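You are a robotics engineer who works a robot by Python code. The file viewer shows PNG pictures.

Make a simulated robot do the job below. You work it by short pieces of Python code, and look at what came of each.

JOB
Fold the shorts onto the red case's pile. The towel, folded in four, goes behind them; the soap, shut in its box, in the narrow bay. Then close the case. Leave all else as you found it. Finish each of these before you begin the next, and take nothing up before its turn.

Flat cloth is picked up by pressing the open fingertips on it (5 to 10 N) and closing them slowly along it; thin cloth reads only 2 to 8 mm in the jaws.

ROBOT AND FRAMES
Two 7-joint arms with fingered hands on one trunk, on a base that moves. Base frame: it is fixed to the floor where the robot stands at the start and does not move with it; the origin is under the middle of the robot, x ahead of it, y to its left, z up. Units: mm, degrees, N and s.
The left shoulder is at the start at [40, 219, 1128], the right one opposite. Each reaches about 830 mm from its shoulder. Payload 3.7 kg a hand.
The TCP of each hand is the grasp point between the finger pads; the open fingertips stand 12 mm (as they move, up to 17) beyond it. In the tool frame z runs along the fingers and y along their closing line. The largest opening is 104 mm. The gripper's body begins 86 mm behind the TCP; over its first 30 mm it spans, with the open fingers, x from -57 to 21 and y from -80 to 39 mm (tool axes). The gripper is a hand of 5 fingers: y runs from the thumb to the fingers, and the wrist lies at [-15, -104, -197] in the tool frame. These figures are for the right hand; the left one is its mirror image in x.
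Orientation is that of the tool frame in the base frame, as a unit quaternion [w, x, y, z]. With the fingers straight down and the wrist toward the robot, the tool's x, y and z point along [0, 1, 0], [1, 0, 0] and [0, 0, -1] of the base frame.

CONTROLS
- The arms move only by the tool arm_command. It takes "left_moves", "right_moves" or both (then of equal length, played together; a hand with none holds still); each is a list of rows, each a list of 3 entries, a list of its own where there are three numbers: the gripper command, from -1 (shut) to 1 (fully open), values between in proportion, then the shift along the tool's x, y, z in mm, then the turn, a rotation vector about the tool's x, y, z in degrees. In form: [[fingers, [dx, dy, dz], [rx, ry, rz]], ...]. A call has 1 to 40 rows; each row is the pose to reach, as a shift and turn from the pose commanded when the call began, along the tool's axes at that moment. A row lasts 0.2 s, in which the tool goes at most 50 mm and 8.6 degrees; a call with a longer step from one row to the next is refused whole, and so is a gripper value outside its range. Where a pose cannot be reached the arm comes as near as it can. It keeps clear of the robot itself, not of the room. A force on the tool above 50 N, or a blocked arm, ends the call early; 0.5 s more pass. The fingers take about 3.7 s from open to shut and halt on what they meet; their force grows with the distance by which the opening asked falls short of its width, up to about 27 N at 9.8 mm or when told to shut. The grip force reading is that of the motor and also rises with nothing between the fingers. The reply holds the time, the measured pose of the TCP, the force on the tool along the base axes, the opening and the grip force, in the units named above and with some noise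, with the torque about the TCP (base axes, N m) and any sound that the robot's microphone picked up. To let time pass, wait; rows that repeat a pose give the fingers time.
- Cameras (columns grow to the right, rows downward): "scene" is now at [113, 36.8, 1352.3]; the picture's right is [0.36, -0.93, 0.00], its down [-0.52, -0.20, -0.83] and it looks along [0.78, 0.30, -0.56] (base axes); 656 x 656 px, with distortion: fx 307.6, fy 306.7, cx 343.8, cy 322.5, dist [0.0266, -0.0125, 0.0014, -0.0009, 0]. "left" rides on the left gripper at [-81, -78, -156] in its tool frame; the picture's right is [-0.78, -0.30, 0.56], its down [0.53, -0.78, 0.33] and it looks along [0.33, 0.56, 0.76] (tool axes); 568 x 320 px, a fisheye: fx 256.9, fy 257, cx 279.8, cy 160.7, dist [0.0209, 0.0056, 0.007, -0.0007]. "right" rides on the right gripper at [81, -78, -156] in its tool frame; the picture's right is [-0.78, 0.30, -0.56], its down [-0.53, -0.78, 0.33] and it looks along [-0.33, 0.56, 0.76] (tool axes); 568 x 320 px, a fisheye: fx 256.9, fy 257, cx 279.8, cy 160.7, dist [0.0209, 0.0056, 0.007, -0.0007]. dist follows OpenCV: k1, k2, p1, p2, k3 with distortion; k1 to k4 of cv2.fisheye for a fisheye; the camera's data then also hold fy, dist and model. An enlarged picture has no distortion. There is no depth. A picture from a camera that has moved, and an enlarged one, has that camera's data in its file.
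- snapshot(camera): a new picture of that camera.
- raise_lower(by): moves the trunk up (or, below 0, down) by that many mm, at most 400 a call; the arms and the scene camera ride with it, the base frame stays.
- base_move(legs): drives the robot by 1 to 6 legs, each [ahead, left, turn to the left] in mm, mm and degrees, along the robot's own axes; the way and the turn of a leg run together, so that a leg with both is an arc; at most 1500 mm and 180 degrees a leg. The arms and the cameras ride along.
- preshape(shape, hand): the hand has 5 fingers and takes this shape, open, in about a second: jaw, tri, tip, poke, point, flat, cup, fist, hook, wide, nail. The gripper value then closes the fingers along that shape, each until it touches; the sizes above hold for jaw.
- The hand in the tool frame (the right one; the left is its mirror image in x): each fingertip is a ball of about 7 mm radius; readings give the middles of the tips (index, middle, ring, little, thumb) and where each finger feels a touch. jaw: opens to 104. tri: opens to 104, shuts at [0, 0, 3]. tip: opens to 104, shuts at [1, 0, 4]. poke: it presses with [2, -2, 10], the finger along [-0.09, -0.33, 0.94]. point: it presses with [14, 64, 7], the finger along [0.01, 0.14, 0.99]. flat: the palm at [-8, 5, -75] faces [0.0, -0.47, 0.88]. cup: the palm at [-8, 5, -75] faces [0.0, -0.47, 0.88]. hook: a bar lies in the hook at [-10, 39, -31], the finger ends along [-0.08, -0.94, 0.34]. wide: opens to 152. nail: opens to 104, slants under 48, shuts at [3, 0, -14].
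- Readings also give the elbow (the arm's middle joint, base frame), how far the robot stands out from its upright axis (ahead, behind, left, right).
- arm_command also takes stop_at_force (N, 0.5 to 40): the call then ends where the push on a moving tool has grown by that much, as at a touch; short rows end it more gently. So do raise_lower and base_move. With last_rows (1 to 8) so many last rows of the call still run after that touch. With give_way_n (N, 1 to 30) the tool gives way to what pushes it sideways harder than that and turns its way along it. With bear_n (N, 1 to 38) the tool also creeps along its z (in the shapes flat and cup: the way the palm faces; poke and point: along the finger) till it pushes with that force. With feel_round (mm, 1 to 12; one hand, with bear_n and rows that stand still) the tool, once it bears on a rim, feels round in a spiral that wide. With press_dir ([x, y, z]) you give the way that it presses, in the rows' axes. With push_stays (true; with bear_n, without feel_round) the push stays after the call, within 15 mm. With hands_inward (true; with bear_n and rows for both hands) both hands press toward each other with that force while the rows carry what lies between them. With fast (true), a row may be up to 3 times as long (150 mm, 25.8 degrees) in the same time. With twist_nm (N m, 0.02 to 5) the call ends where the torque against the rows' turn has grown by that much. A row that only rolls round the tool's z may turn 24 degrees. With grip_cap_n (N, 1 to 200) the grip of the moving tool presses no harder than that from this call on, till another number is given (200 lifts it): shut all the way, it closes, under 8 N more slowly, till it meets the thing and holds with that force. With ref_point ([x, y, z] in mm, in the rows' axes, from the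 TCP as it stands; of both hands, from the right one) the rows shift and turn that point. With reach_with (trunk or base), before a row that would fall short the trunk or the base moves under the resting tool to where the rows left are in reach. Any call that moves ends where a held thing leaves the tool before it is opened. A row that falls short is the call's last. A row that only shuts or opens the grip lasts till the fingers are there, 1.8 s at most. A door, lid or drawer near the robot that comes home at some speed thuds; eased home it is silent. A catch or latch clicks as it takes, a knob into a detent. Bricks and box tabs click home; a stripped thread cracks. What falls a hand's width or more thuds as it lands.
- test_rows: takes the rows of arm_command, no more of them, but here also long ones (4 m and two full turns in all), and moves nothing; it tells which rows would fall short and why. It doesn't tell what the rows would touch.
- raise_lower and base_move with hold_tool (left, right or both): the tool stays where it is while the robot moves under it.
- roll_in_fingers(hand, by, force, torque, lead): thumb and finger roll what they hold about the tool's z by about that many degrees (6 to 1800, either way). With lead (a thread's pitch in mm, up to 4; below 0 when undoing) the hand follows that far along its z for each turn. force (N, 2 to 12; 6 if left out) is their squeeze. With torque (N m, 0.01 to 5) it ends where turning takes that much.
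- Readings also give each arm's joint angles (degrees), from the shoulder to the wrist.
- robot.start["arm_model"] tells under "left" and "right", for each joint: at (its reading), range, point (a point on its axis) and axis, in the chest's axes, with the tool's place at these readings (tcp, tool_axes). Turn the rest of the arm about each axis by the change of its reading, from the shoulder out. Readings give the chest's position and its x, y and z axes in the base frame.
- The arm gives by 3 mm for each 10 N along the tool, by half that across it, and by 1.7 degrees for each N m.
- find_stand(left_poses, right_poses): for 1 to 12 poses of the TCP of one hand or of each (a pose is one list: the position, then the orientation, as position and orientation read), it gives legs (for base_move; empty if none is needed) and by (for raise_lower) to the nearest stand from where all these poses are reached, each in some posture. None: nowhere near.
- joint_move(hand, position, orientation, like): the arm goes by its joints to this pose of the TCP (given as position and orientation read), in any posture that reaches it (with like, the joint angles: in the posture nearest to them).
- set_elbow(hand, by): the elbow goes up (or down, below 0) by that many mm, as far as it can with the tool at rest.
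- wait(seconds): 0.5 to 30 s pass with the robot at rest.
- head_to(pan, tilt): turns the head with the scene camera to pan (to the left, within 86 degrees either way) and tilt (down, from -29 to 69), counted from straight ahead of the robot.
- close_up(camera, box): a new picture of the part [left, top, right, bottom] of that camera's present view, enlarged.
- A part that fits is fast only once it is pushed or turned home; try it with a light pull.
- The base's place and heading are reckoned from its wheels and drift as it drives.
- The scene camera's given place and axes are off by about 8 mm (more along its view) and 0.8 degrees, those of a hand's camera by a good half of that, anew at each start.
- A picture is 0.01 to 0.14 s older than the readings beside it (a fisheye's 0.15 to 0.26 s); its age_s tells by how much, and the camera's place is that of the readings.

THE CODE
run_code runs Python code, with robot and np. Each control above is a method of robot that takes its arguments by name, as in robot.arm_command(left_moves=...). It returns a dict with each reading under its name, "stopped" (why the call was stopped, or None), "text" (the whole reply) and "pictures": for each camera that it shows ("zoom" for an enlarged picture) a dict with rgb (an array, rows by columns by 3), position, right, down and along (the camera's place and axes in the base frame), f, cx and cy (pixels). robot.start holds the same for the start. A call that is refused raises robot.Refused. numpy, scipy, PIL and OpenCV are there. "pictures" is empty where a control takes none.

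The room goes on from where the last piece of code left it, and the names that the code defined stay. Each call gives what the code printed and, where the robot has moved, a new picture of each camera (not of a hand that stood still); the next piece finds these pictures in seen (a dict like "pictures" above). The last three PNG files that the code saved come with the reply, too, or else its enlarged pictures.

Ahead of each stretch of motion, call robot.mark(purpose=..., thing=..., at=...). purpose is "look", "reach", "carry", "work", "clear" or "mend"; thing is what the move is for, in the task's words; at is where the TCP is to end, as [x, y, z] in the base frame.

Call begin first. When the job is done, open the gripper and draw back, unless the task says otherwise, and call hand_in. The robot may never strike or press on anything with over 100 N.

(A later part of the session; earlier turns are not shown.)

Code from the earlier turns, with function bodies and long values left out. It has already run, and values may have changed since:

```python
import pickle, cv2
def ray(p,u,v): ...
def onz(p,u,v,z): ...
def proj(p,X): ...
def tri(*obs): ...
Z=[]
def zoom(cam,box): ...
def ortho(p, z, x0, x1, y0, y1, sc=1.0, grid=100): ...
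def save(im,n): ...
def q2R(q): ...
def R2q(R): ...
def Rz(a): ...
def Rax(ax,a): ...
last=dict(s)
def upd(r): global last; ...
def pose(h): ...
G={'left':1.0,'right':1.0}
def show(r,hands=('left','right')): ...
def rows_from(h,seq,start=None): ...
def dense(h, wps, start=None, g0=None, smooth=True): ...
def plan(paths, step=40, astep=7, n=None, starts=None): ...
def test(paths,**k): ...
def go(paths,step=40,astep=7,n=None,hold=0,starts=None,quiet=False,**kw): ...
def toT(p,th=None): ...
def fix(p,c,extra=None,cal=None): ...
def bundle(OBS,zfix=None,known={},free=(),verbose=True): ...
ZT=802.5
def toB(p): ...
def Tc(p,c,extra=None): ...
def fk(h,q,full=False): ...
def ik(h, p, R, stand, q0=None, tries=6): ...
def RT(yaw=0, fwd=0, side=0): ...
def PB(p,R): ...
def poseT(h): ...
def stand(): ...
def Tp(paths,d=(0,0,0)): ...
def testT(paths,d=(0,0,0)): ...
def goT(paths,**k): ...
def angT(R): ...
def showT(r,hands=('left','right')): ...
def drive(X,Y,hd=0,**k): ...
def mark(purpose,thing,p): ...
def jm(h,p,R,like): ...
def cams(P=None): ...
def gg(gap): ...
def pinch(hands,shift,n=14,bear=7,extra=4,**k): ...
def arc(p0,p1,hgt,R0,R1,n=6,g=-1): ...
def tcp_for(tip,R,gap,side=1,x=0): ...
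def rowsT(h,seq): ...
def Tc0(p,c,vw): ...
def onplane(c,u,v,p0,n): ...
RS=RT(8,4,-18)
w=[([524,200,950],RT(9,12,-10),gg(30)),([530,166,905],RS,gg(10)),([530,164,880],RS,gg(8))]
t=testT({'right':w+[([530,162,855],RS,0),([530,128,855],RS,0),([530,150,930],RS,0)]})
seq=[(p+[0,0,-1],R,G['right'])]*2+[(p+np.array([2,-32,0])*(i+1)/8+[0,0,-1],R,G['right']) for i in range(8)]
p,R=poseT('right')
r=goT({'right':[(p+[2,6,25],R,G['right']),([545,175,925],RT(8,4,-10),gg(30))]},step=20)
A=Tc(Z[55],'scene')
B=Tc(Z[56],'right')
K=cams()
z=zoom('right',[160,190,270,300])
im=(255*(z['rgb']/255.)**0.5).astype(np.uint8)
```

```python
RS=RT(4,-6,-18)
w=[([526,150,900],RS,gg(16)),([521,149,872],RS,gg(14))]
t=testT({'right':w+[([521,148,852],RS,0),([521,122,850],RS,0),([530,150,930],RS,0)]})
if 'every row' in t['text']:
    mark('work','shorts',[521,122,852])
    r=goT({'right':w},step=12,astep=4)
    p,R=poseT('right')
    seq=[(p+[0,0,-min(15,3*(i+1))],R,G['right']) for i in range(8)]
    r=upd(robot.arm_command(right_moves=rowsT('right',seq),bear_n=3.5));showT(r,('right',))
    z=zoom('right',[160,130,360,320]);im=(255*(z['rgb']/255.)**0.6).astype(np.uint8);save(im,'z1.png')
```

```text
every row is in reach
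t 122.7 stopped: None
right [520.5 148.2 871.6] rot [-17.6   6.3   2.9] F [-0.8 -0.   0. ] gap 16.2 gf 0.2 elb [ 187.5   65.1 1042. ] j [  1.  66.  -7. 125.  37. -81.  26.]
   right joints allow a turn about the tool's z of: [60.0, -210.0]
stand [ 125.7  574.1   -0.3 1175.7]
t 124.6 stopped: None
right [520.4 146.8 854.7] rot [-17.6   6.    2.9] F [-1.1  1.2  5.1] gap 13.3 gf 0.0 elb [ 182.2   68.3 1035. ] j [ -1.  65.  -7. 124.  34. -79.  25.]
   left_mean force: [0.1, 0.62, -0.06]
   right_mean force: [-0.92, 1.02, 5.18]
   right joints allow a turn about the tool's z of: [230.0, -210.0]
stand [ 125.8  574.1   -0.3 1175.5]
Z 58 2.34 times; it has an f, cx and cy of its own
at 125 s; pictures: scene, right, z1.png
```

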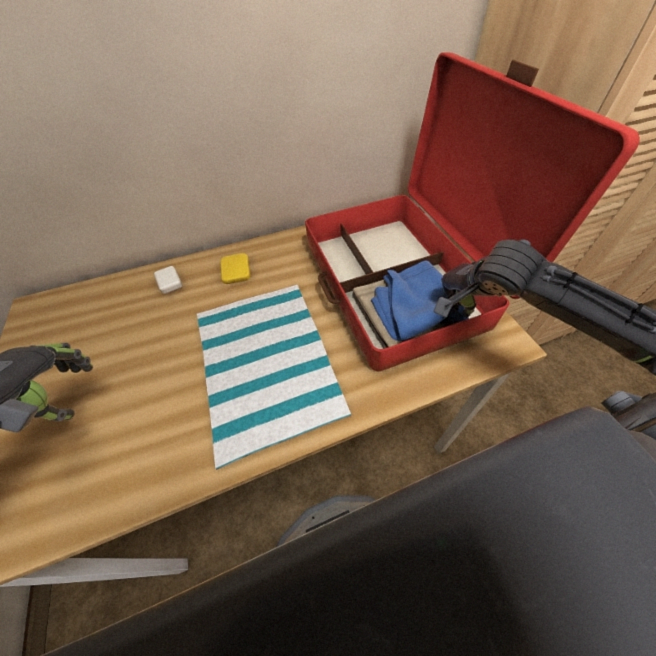

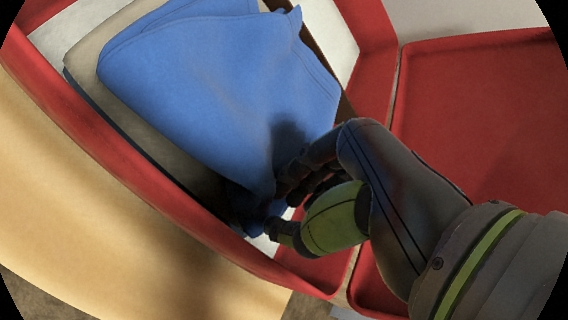

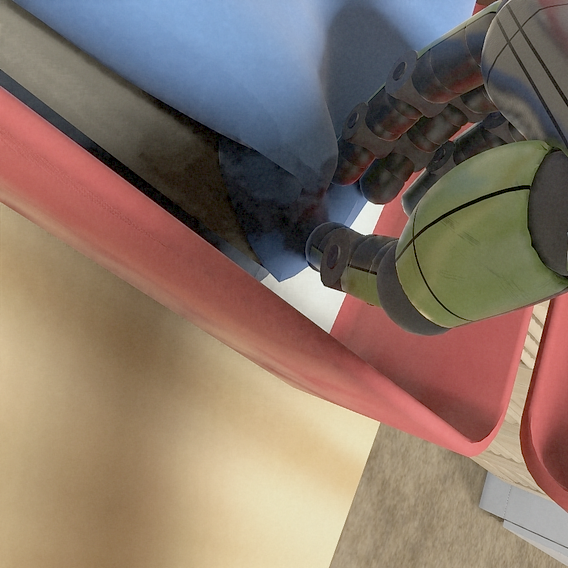

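```python
p,R=poseT('right')
seq=[(p+np.array([0,-28,0])*(i+1)/8,R,G['right']) for i in range(8)]
r=upd(robot.arm_command(right_moves=rowsT('right',seq),bear_n=3.5));showT(r,('right',))
p,R=poseT('right')
mark('reach','shorts',[550,180,915])
r=goT({'right':[(p+[2,6,25],R,G['right']),([550,175,918],RT(4,0,-6),gg(40))]},step=20)
a=zoom('scene',[360,250,480,360]);K=cams()
save(np.hstack([ortho(Tc(a,'scene'),850,460,730,70,370,2,grid=50),ortho(K['right'],850,460,730,70,370,2,grid=50)]),'o1.png');save(a['rgb'],'z1.png')
```

```text
t 126.9 stopped: None
right [519.4 119.5 855.6] rot [-17.6   6.3   2.9] F [-0.9  0.6  0.5] gap 13.3 gf 0.0 elb [ 171.6   59.1 1053.9] j [ -6.  68.  -2. 121.  38. -74.  23.]
   right joints allow a turn about the tool's z of: [70.0, -200.0]
stand [ 125.7  574.1   -0.3 1175.6]
t 128.6 stopped: None
right [551.5 176.2 916.8] rot [-5.9  0.4  4.2] F [-0.4  0.   0.1] gap 37.8 gf 0.0 elb [ 198.2   62.2 1050.9] j [  6.  67.  -3. 123.  50. -76.  26.]
   right joints allow a turn about the tool's z of: [60.0, -200.0]
stand [ 125.8  574.1   -0.3 1175.6]
Z 59 5.49 times; it has an f, cx and cy of its own
at 129 s; pictures: scene, right, o1.png, z1.png
```

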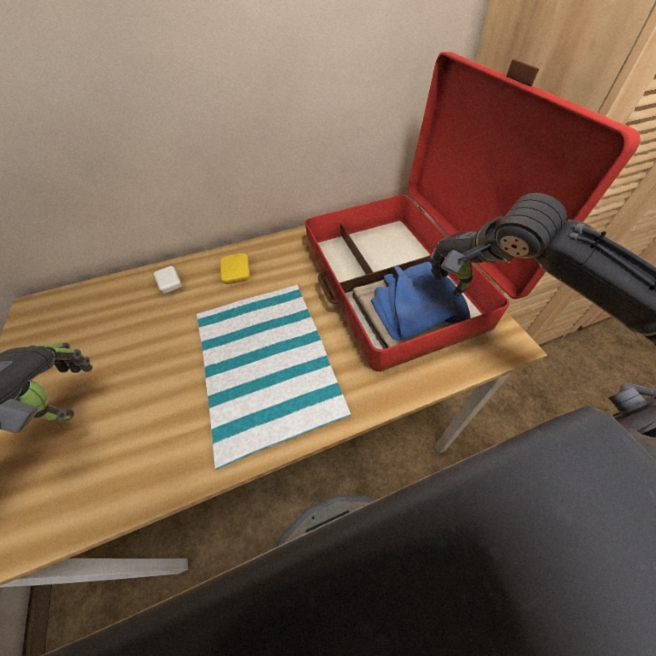

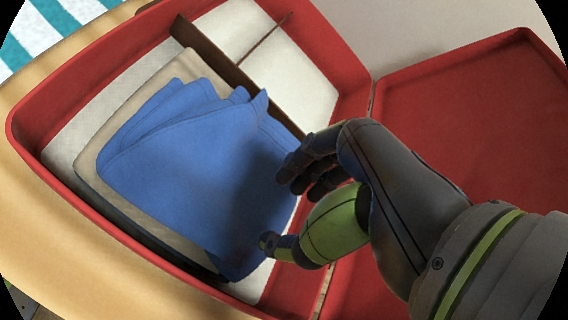

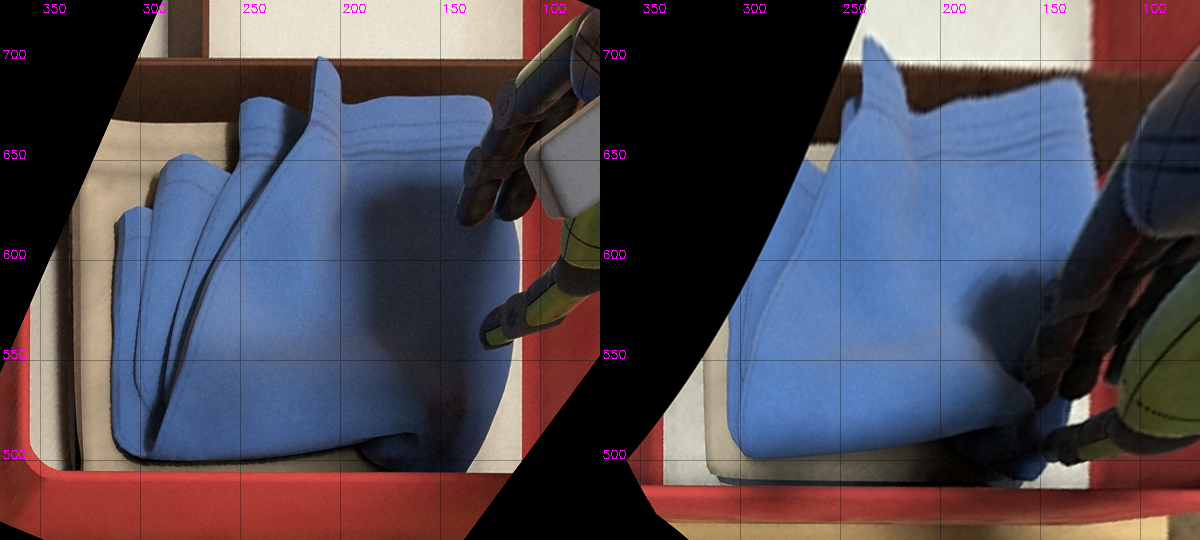

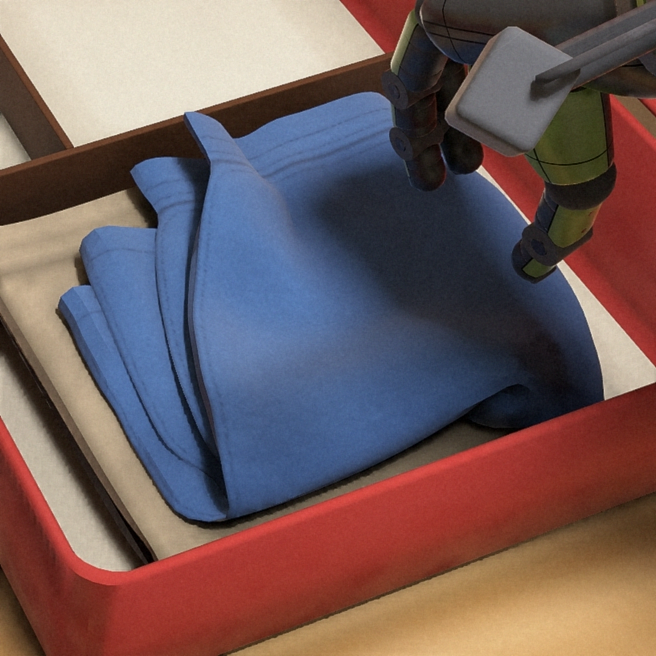

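```python
R0=RT(4,-3,0)
mark('work','shorts',[530,192,862])
r=goT({'right':[([534,166,895],R0,gg(22)),([531,176,878],R0,gg(18))]},step=8,astep=3)
p,R=poseT('right')
seq=[(p+np.array([0,18,-12])*min(1,(i+1)/5),R,G['right']) for i in range(9)]
r=upd(robot.arm_command(right_moves=rowsT('right',seq),bear_n=4));showT(r,('right',))
p,R=poseT('right')
mark('work','shorts',[652,246,860])
R1=RT(4,0,0)
r=goT({'right':[(p+[4,0,25],R,G['right']),([620,196,905],R1,gg(22)),([650,206,888],R1,gg(22)),([652,232,876],R1,gg(22))]},step=18)
p,R=poseT('right')
seq=[(p+np.array([0,14,-14])*min(1,(i+1)/5),R,G['right']) for i in range(9)]
r=upd(robot.arm_command(right_moves=rowsT('right',seq),bear_n=4));showT(r,('right',))
p,R=poseT('right')
mark('clear','shorts',[640,270,975])
r=goT({'right':[(p+[0,2,30],R,G['right']),([650,275,975],RT(6,0,0),gg(40))]},step=25)
a=zoom('scene',[360,250,480,360]);K=cams()
save(a['rgb'],'z1.png')
```

```text
t 130.6 stopped: None
right [530.3 174.9 878.1] rot [0.1 2.8 3.9] F [-0.2  0.1  0.1] gap 17.6 gf 0.1 elb [ 168.4   65.5 1039.1] j [ -7.  65.   5. 121.  53. -70.  23.]
   right joints allow a turn about the tool's z of: [70.0, -190.0]
stand [ 125.7  574.1   -0.3 1175.6]
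t 132.9 stopped: None
right [530.9 192.7 861.6] rot [0.1 2.8 3.9] F [ 0.2 -0.5  2.6] gap 15.7 gf 2.6 elb [ 172.5   73.7 1023. ] j [ -5.  62.   1. 122.  48. -70.  25.]
   left_mean force: [0.02, 0.62, 0.0]
   right_mean force: [0.5, -0.83, 1.97]
   right joints allow a turn about the tool's z of: [70.0, -200.0]
stand [ 125.7  574.1   -0.3 1175.6]
t 135.8 stopped: None
right [651.9 232.2 874.6] rot [-0.2  0.5  3.8] F [-0.2  0.3 -0.5] gap 22.4 gf 0.1 elb [290.6 128.4 988.1] j [ 29.  46. -22. 103.  41. -77.  21.]
   right joints allow a turn about the tool's z of: [70.0, -130.0]
stand [ 125.8  574.1   -0.3 1175.7]
t 137.9 stopped: None
right [652.1 245.2 854. ] rot [-0.2  0.3  3.8] F [-0.1 -1.7  4.5] gap 20.6 gf 0.0 elb [289.1 136.4 976.8] j [ 28.  44. -23. 102.  38. -75.  22.]
   left_mean force: [0.05, 0.57, -0.05]
   right_mean force: [0.62, -1.23, 3.09]
   right joints allow a turn about the tool's z of: [80.0, -130.0]
stand [ 125.8  574.    -0.3 1175.7]
t 140.3 stopped: None
right [649.4 276.5 972.4] rot [-0.1 -0.1  6. ] F [-0.4  0.1  0.2] gap 39.6 gf 0.0 elb [ 339.5  140.8 1014. ] j [ 43.  43. -24. 109.  44. -93.  25.]
   right joints allow a turn about the tool's z of: [160.0, -180.0]
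stand [ 125.7  574.1   -0.3 1175.7]
Z 60 5.49 times; it has an f, cx and cy of its own
at 140 s; pictures: scene, right, z1.png
```

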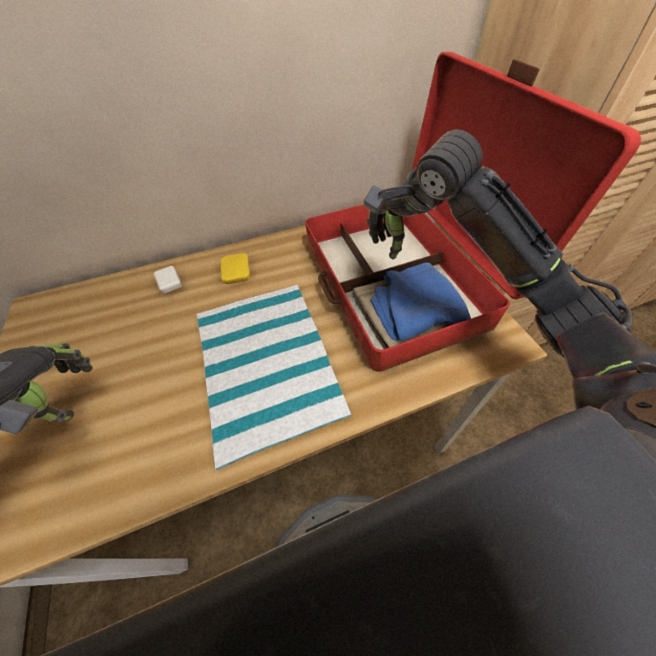

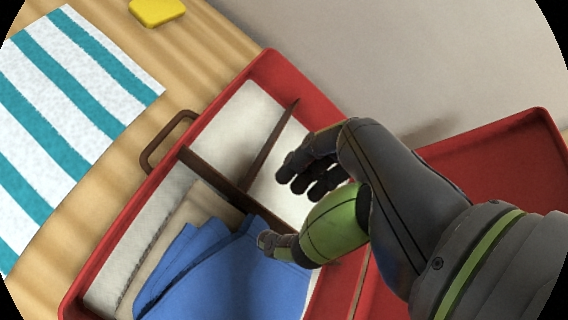

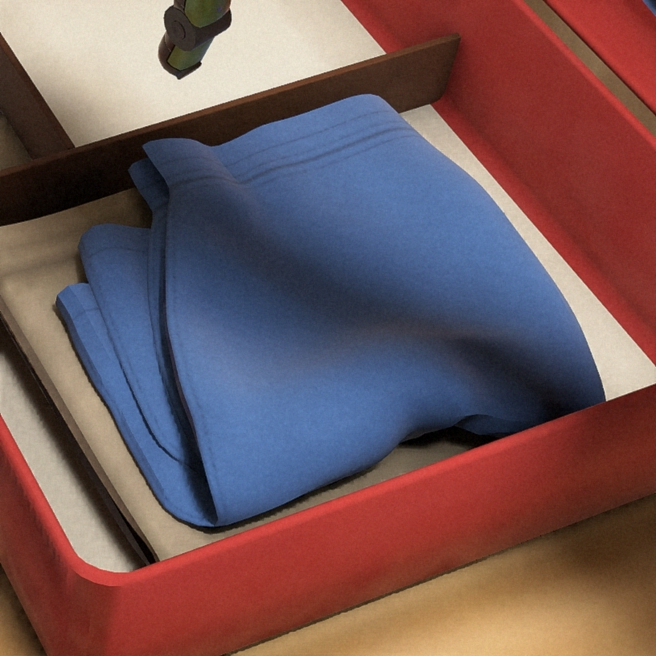

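```python
z=zoom('right',[115,0,200,50]);save(z['rgb'],'z1.png')
z=zoom('right',[230,20,480,200]);save(z['rgb'],'z2.png')
save(np.hstack([ortho(Tc(a,'scene'),850,460,730,70,370,2,grid=50),ortho(K['right'],850,460,730,70,370,2,grid=50)]),'o1.png')
```

```text
Z 61 4.26 times; it has an f, cx and cy of its own
Z 62 1.69 times; it has an f, cx and cy of its own
at 140 s; pictures: z1.png, z2.png, o1.png
```

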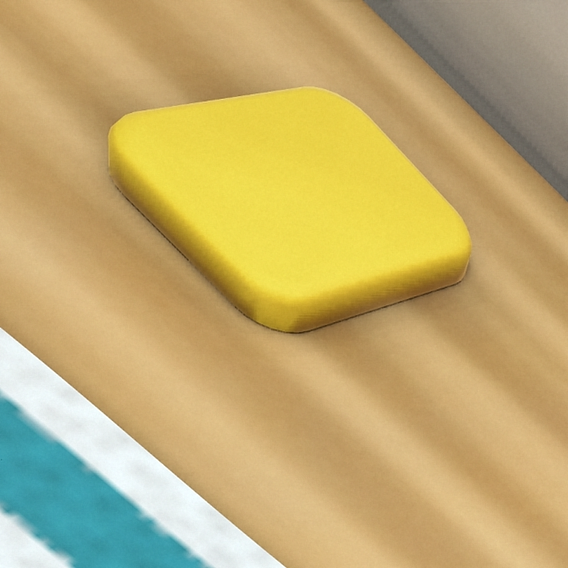

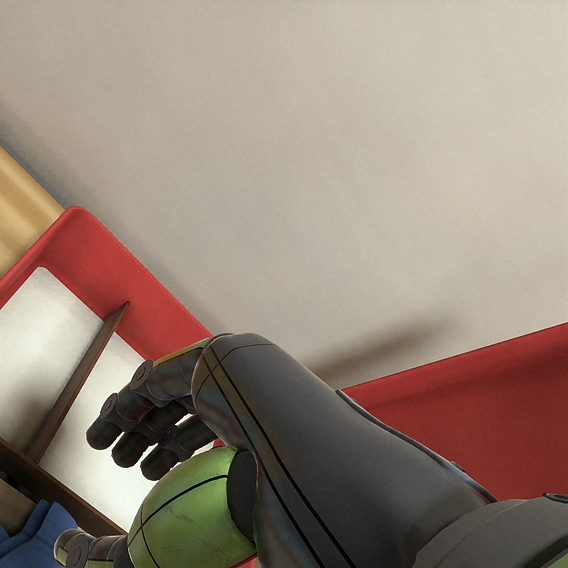

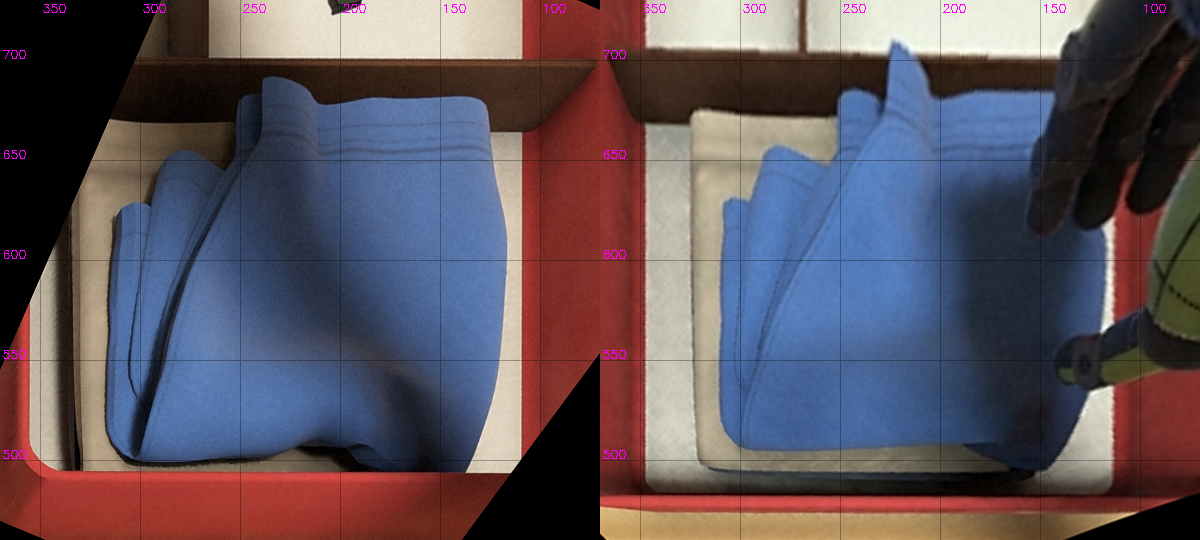

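```python
a=zoom('scene',[180,270,380,480]);A=Tc(a,'scene');K=cams()
save(ortho(A,ZT+2,390,800,420,720,2,grid=50),'o1.png')
YC=569
pr_=[([560,400,960],RT(45),0),([485,YC,870],RT(90),0),([485,YC,812],RT(90),0),([485,YC-25,925],RT(90),0),([485,YC+10,880],RT(90,0,-25),0),([485,YC+50,835],RT(90,0,-45),0),([485,YC+100,885],RT(90,0,-45),0)]
pl_=[([640,720,930],RT(-50),0),([700,YC,870],RT(-90),0),([700,YC,812],RT(-90),0),([700,YC-25,925],RT(-90),0),([700,YC+10,880],RT(-90,0,-25),0),([700,YC+50,835],RT(-90,0,-45),0),([700,YC+100,885],RT(-90,0,-45),0)]
testT({'right':pr_,'left':pl_})
def swap(w,x): return [([x,p[1],p[2]] if i else p,R,g) for i,(p,R,g) in enumerate(w)]
testT({'right':swap(pr_,700),'left':swap(pl_,485)})
```

```text
Z 63 3.13 times; it has an f, cx and cy of its own
every row is in reach
right hand would fall short: row 6, 7 (row 6: the arm is stretched; short by 39.0 mm and 13.0 degrees; no clear posture reaches the last pose from here; it does with the base 200.0 mm ahead and 0.0 to the left; with reach_with the robot looks for a place from which the rows are in reach)
at 140 s; pictures: scene, o1.png
```

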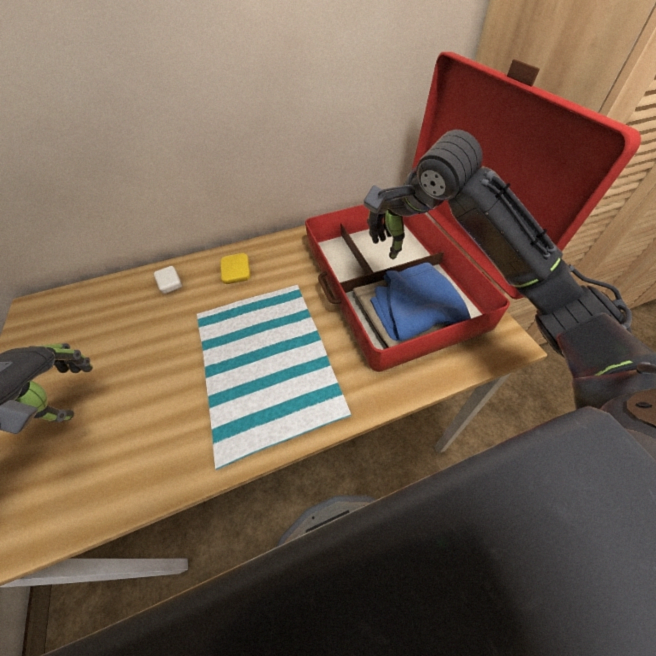

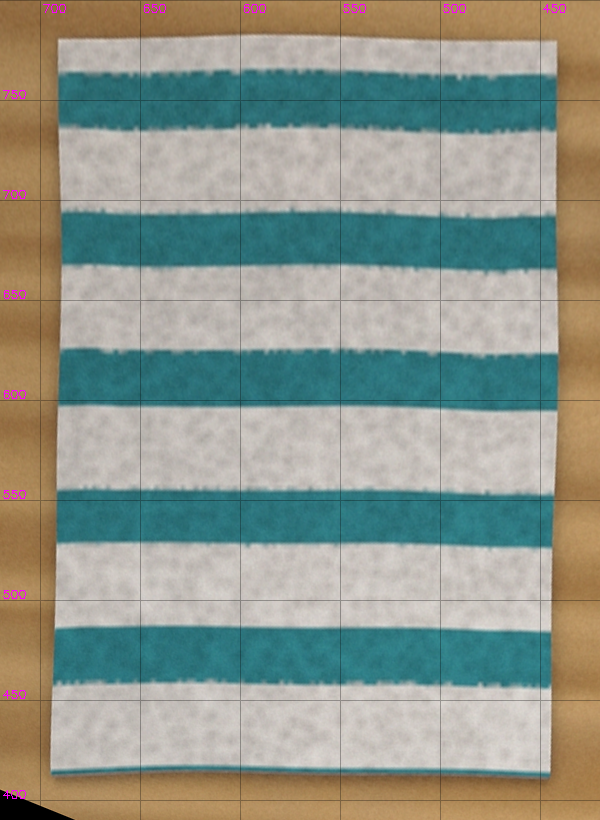

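```python
mark('reach','towel',[485,570,835])
r=goT({'right':[([560,400,965],RT(45),gg(55)),([488,555,885],RT(86),gg(62)),([485,570,835],RT(90),gg(62))],
'left':[([640,730,925],RT(-50,4),gg(62)),([698,585,880],RT(-86),gg(62)),([700,567,835],RT(-90),gg(62))]},step=38)
r=upd(robot.head_to(pan=-10,tilt=52))
```

```text
t 143.8 stopped: None
right [483.1 570.  835.5] rot [ 0.  0. 90.] F [-0.3  0.   0.2] gap 62.1 gf 0.0 elb [351.  251.3 937.1] j [ 36.  22. -52. 110.  60. -80. -26.]
left [700.2 567.8 834.5] rot [  0.   -0.3 -90. ] F [-0.1  0.7 -0.2] gap 61.2 gf 0.0 elb [ 443.2  817.  1022.1] j [ 59.   7. -46.  49.  76. -77. -66.]
   left joints allow a turn about the tool's z of: [10.0, -160.0]
   right joints allow a turn about the tool's z of: [110.0, -170.0]
stand [ 125.7  574.1   -0.3 1175.6]
at 145 s; pictures: scene, right, left
```

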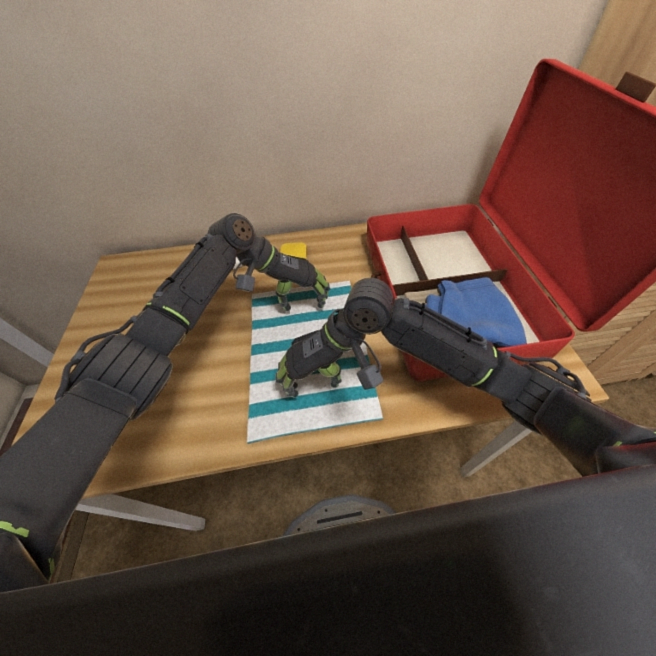

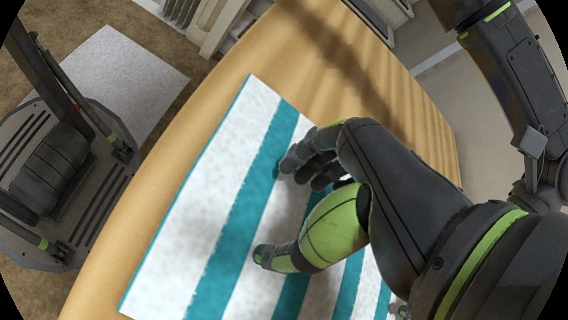

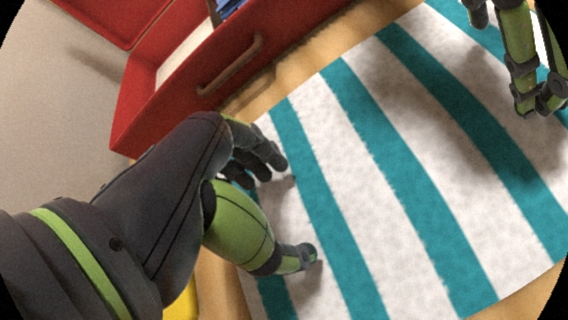

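```python
K=cams()
print('right',onz(K['right'],[251,300,118],[73,113,310],ZT+2))
print('left',onz(K['left'],[287,342,424,497,565],[97,57,3,302,258],ZT+2))
save(np.hstack([ortho(K[c],ZT+2,390,800,410,730,1.5,grid=50) for c in('left','right')]),'o1.png')
```

```text
right [[414.5 706.  804.5]
 [486.2 702.2 804.5]
 [413.1 455.8 804.5]]
left [[666.  443.9 804.5]
 [594.3 444.9 804.5]
 [486.1 447.9 804.5]
 [598.  691.2 804.5]
 [545.5 692.3 804.5]]
at 145 s; pictures: o1.png
```

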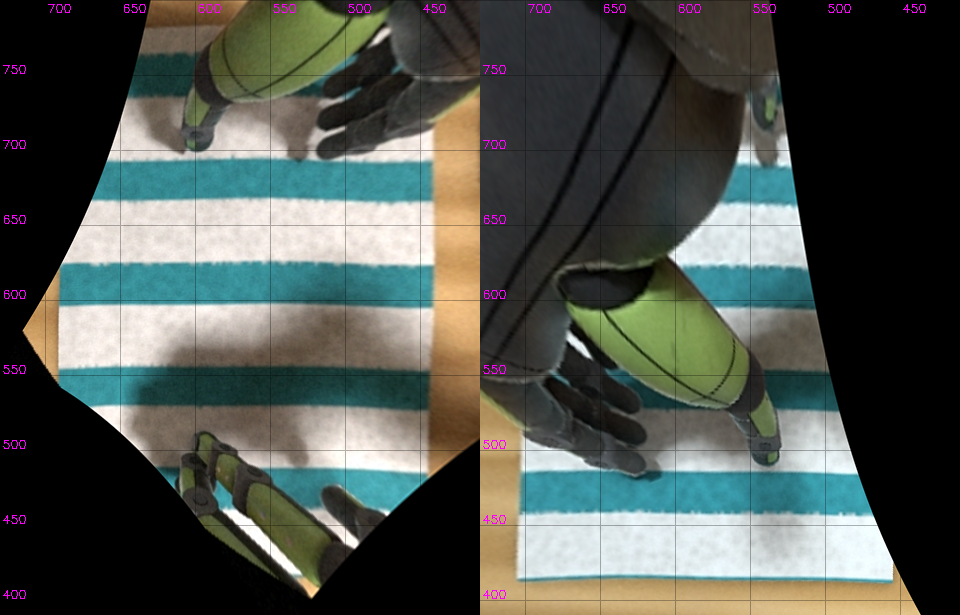

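```python
def tipsT(h):
    p,R=poseT(h);return p+np.array(last[h+'_fingertips'])@R.T
def overlay(pic,c,ptsT,rad=None,col=(255,0,255)):
    q=Tc(pic,c);im=np.ascontiguousarray(pic['rgb'].copy())
    for X in np.atleast_2d(ptsT):
        u=proj(q,X);dd=(X-q['position'])@q['along']
        cv2.circle(im,(int(round(u[0])),int(round(u[1]))),int(round((rad or 0.7)*q['f']/dd))+1,col,1)
    return im
z1=zoom('right',[230,130,370,290]);z2=zoom('left',[210,130,350,290]);a=zoom('scene',[250,270,370,420])
save(np.hstack([overlay(z1,'right',tipsT('right'),7),overlay(z2,'left',tipsT('left'),7)]),'z1.png')
save(overlay(a,'scene',np.vstack([tipsT('right'),tipsT('left')]),7),'z2.png')
```

```text
Z 64 3.18 times; it has an f, cx and cy of its own
Z 65 3.23 times; it has an f, cx and cy of its own
Z 66 4.37 times; it has an f, cx and cy of its own
at 145 s; pictures: z1.png, z2.png
```

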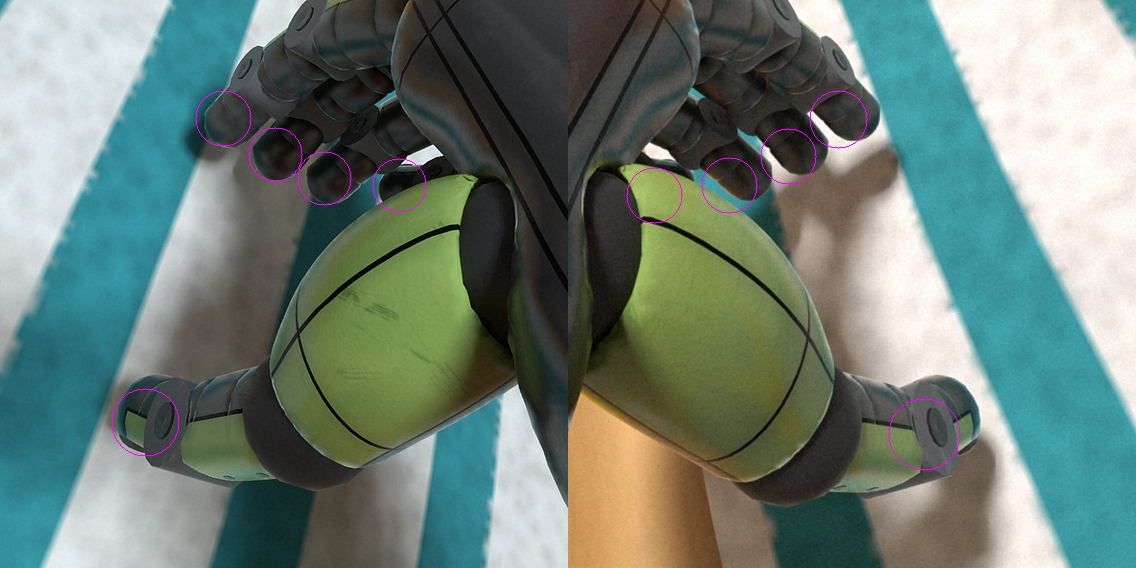

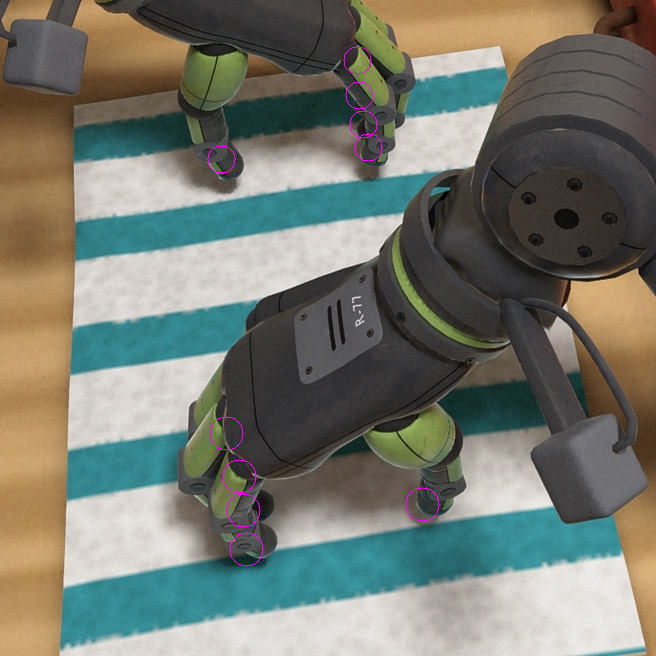

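```python
mark('work','towel',[485,576,812])
def seqto(h,p1,n,hold=0):
    p,R=poseT(h);return rowsT(h,[(p+(np.array(p1,float)-p)*min(1,(i+1)/n),R,G[h]) for i in range(n+hold)])
r=upd(robot.arm_command(right_moves=seqto('right',[485,576,819],4,4),left_moves=seqto('left',[700,566,819],4,4),bear_n=6));showT(r)
r=pinch(('left','right'),0,n=14,bear=6,extra=4,grip_cap_n=9)
a=zoom('scene',[230,260,410,450])
```

```text
t 147.0 stopped: None
left [700.9 566.  816.8] rot [  0.1  -0.7 -90. ] F [-0.6  1.5  6.2] gap 60.6 gf 0.0 elb [ 442.6  809.6 1017.9] j [ 58.   6. -46.  45.  76. -75. -69.]
right [485.4 576.9 815.9] rot [ 0.1 -0.4 90. ] F [-0.5 -1.8  5.7] gap 61.7 gf 0.1 elb [346.3 256.1 931. ] j [ 35.  21. -53. 107.  59. -77. -29.]
   left_mean force: [-1.13, 1.44, 7.95]
   right_mean force: [-0.13, -2.5, 8.96]
   left joints allow a turn about the tool's z of: [10.0, -160.0]
   right joints allow a turn about the tool's z of: [110.0, -170.0]
stand [ 125.9  574.1   -0.3 1175.5]
t 151.6 stopped: None
left [700.7 564.2 816.4] rot [ -0.   -0.8 -90. ] F [ 0.3 -0.6  5.4] gap 17.5 gf 9.2 elb [ 442.4  808.7 1017.9] j [ 58.   6. -46.  45.  76. -75. -69.]
right [486.  577.8 815. ] rot [ 0.2 -0.5 90. ] F [-0.5  1.2  6.2] gap 18.7 gf 8.8 elb [346.6 257.  930.9] j [ 35.  21. -54. 107.  59. -77. -29.]
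   left_mean force: [-0.05, -0.68, 5.62]
   right_mean force: [-0.43, 0.87, 5.65]
   left joints allow a turn about the tool's z of: [10.0, -160.0]
   right joints allow a turn about the tool's z of: [110.0, -170.0]
stand [ 125.9  574.1   -0.3 1175.5]
left [[-5.9, 13.7, 4.0], [10.5, 16.6, 2.8], [27.5, 12.8, -0.2], [43.3, 13.9, -11.4], [-2.4, -7.0, 1.4]]
right [[6.4, 14.0, 3.2], [-10.4, 18.0, 3.1], [-27.0, 12.5, 0.1], [-42.7, 14.9, -12.0], [0.9, -7.4, -0.2]]
Z 67 3.46 times; it has an f, cx and cy of its own
at 152 s; pictures: scene, right, left, 187_zoom.png
```

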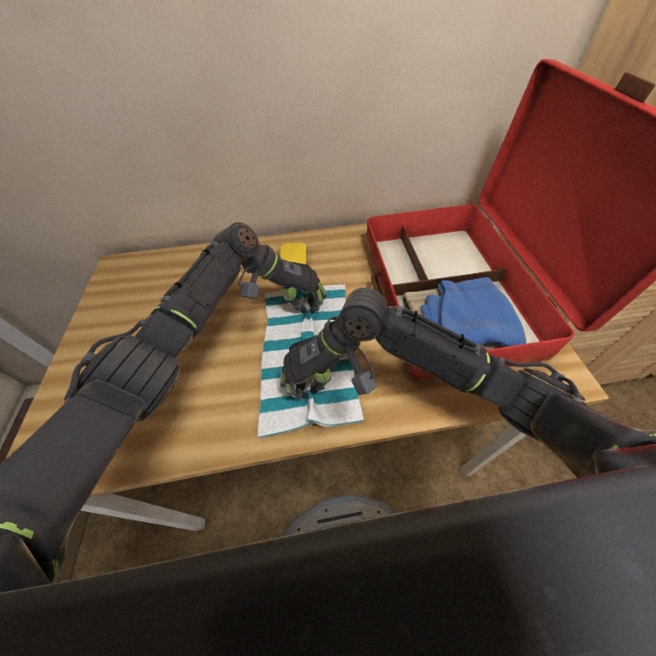

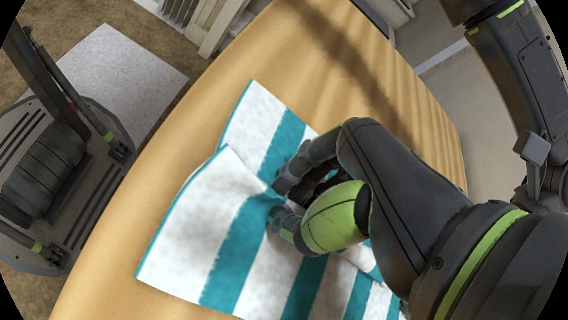

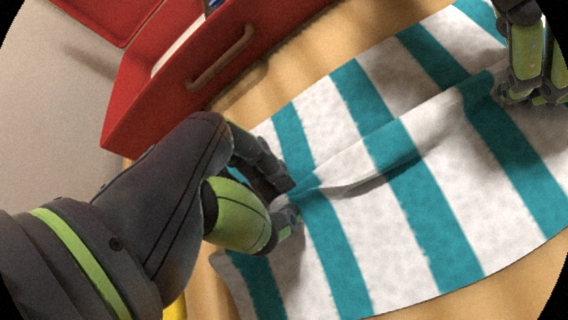

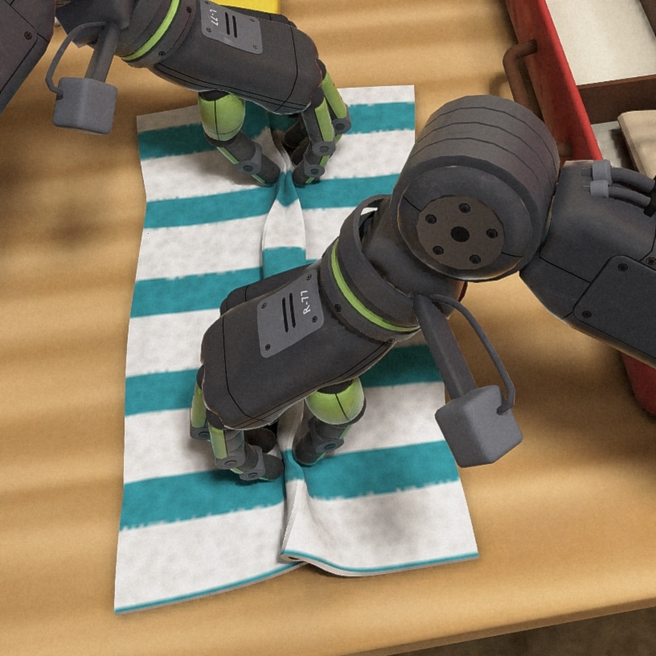

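```python
pl,_=poseT('left');pr,_=poseT('right')
mark('work','towel',pr+[0,-25,118])
def both(dy,z,side,g=-1): return (pr*[1,1,0]+[0,dy,z],RT(90,0,side),g),(pl*[1,1,0]+[0,dy,z],RT(-90,0,side),g)
def both_path(L): 
    w=[both(*x) for x in L];return {'right':[x[0] for x in w],'left':[x[1] for x in w]}
r=goT(both_path([(0,850,0),(-25,930,-10)]),step=14)
a=zoom('scene',[230,220,410,450])
```

```text
t 154.6 stopped: None
right [485.3 551.8 926.9] rot [-8.1  8.5 90. ] F [ 0.2 -0.2 -0.2] gap 14.5 gf 9.5 elb [411.7 273.2 991. ] j [ 51.  17. -52. 113.  67. -98. -14.]
left [700.7 542.3 925.2] rot [ -7.6  -7.1 -89.9] F [-0.6  0.3 -0.5] gap 10.0 gf 9.1 elb [ 451.7  820.3 1039.1] j [ 62.   8. -39.  55.  81. -82. -61.]
   left joints allow a turn about the tool's z of: [20.0, -160.0]
   right joints allow a turn about the tool's z of: [160.0, -170.0]
stand [ 125.7  574.1   -0.3 1175.5]
Z 68 2.86 times; it has an f, cx and cy of its own
at 155 s; pictures: scene, right, left, 190_zoom.png
```

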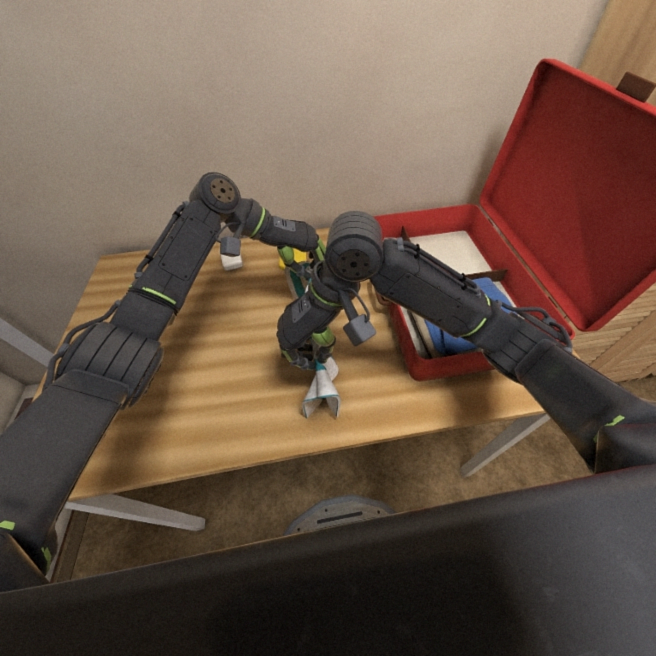

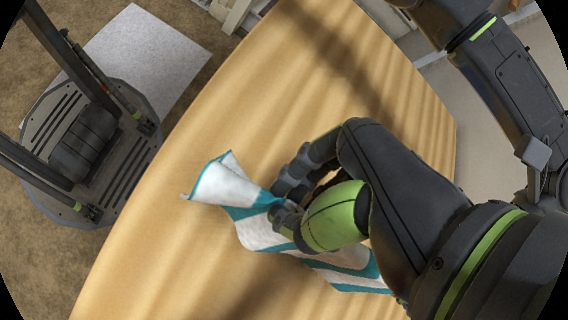

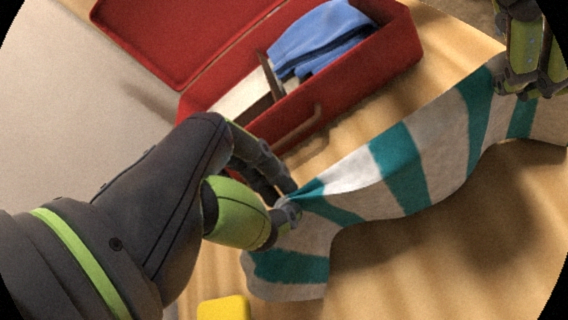

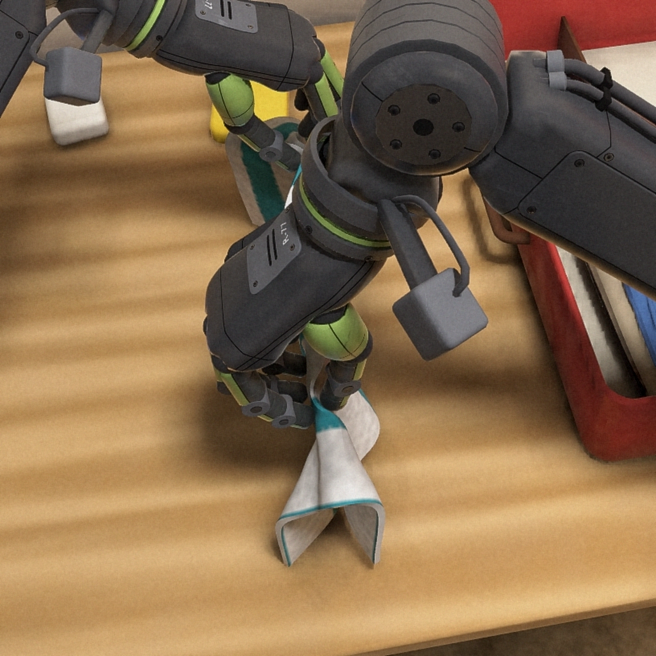

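```python
L=[(5,912,-20),(38,885,-32),(66,857,-42),(88,838,-48)]
t=testT(both_path(L+[(125,870,-48)]))
t2=testT(both_path(L))
if 'every row' in t2['text']:
    mark('work','towel',both(*L[-1])[0][0])
    r=goT(both_path(L),step=12,astep=3.5)
    a=zoom('scene',[200,240,400,460])
```

```text
left hand would fall short: row 4, 5 (row 4: the arm is stretched; short by 15.0 mm and 3.0 degrees; the last pose is in reach with the trunk moved by -50.0 mm; with reach_with the robot looks for a place from which the rows are in reach)
right hand would fall short: row 4 (row 4: the arm would meet the other arm; short by 4.0 mm and 1.0 degrees; no clear posture reaches the last pose from here; it does with the base 0.0 mm ahead and 100.0 to the left; it does with the tool turned by [28.0, 10.0, 0.0] degrees about the base axes; with reach_with the robot looks for a place from which the rows are in reach)
left hand would fall short: row 4 (row 4: the arm is stretched; short by 15.0 mm and 3.0 degrees; the last pose is in reach with the trunk moved by -50.0 mm; with reach_with the robot looks for a place from which the rows are in reach)
right hand would fall short: row 4 (row 4: the arm would meet the other arm; short by 4.0 mm and 1.0 degrees; the last pose is in reach with the trunk moved by -250.0 mm; with reach_with the robot looks for a place from which the rows are in reach)
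at 156 s; pictures: scene
```

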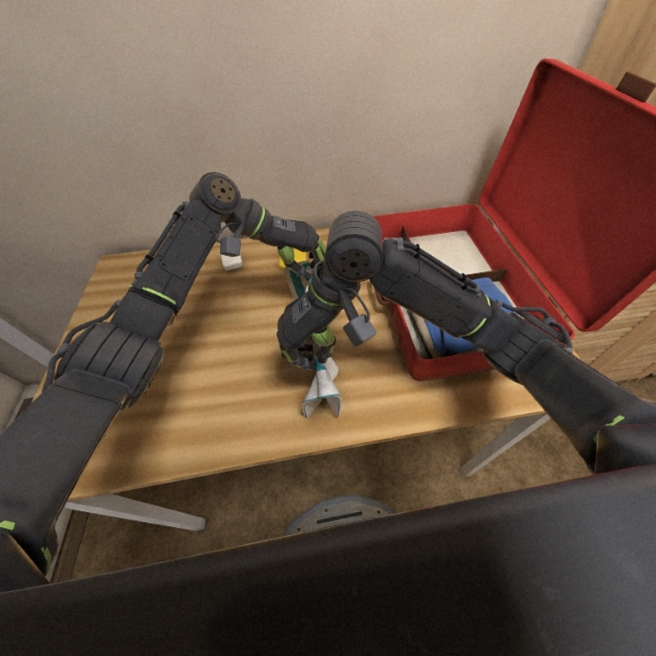

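```python
def bp(L):
    return {'right':[(pr*[1,1,0]+[dx,dy,z],RT(90,0,sr),g) for dx,dy,z,sr,sl,g in L],'left':[(pl*[1,1,0]+[dx,dy,z],RT(-90,0,sl),g) for dx,dy,z,sr,sl,g in L]}
L=[(-8,0,912,-19,-20,-1),(-14,30,885,-28,-31,-1),(-16,56,857,-35,-40,-1),(-16,76,838,-40,-45,-1)]
t=testT(bp(L+[(-16,112,868,-36,-42,0)]))
t2=testT(bp(L))
if 'every row' in t2['text']:
    mark('work','towel',bp(L)['right'][-1][0])
    r=goT(bp(L),step=12,astep=3.5)
    a=zoom('scene',[200,240,400,460])
```

```text
every row is in reach
every row is in reach
t 159.5 stopped: None
right [469.9 654.  838.6] rot [-31.1  31.2  85.9] F [-0.9 -0.7 -0.3] gap 14.4 gf 8.8 elb [ 448.6  430.9 1053.1] j [ 67. -10. -87.  78.  66. -96.  -3.]
left [682.6 639.5 837.6] rot [-35.2 -35.1 -84.6] F [ 0.6  0.3 -0.2] gap 10.2 gf 8.8 elb [415.3 851.9 986. ] j [  50.   12.  -18.   28.  105.  -90. -104.]
   left joints allow a turn about the tool's z of: [0.0, -170.0]
   right joints allow a turn about the tool's z of: [60.0, -40.0]
stand [ 125.9  574.1   -0.3 1175.3]
Z 69 2.99 times; it has an f, cx and cy of its own
at 159 s; pictures: scene, right, left, 198_zoom.png
```

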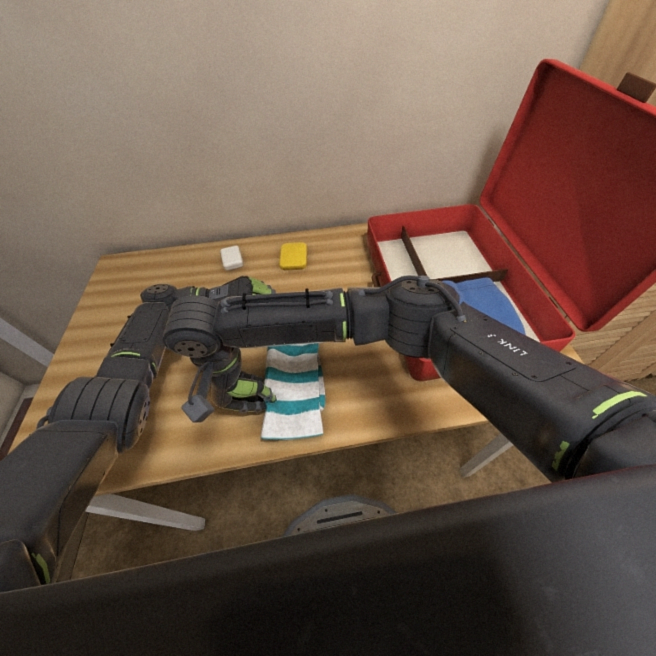

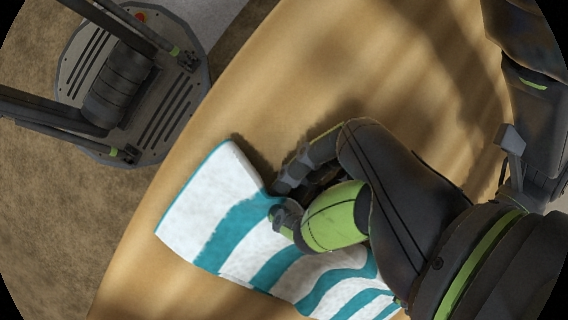

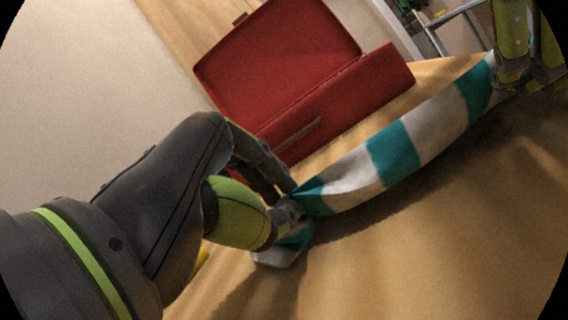

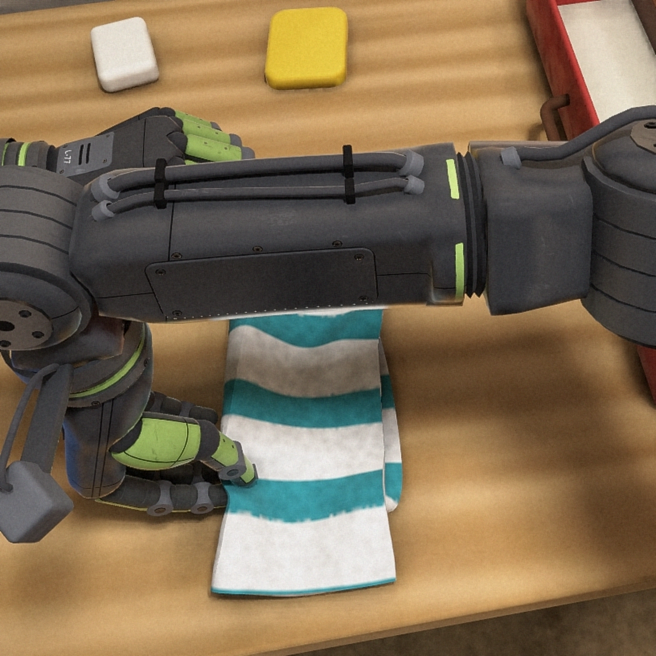

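```python
z=zoom('right',[130,110,340,320]);save(z['rgb'],'z1.png')
z=zoom('left',[230,150,370,290]);save((255*(z['rgb']/255.)**0.7).astype(np.uint8),'z2.png')
a=zoom('scene',[250,360,340,450]);save(a['rgb'],'z3.png')
```

```text
Z 70 2.15 times; it has an f, cx and cy of its own
Z 71 3.60 times; it has an f, cx and cy of its own
Z 72 7.32 times; it has an f, cx and cy of its own
at 159 s; pictures: z1.png, z2.png, z3.png
```

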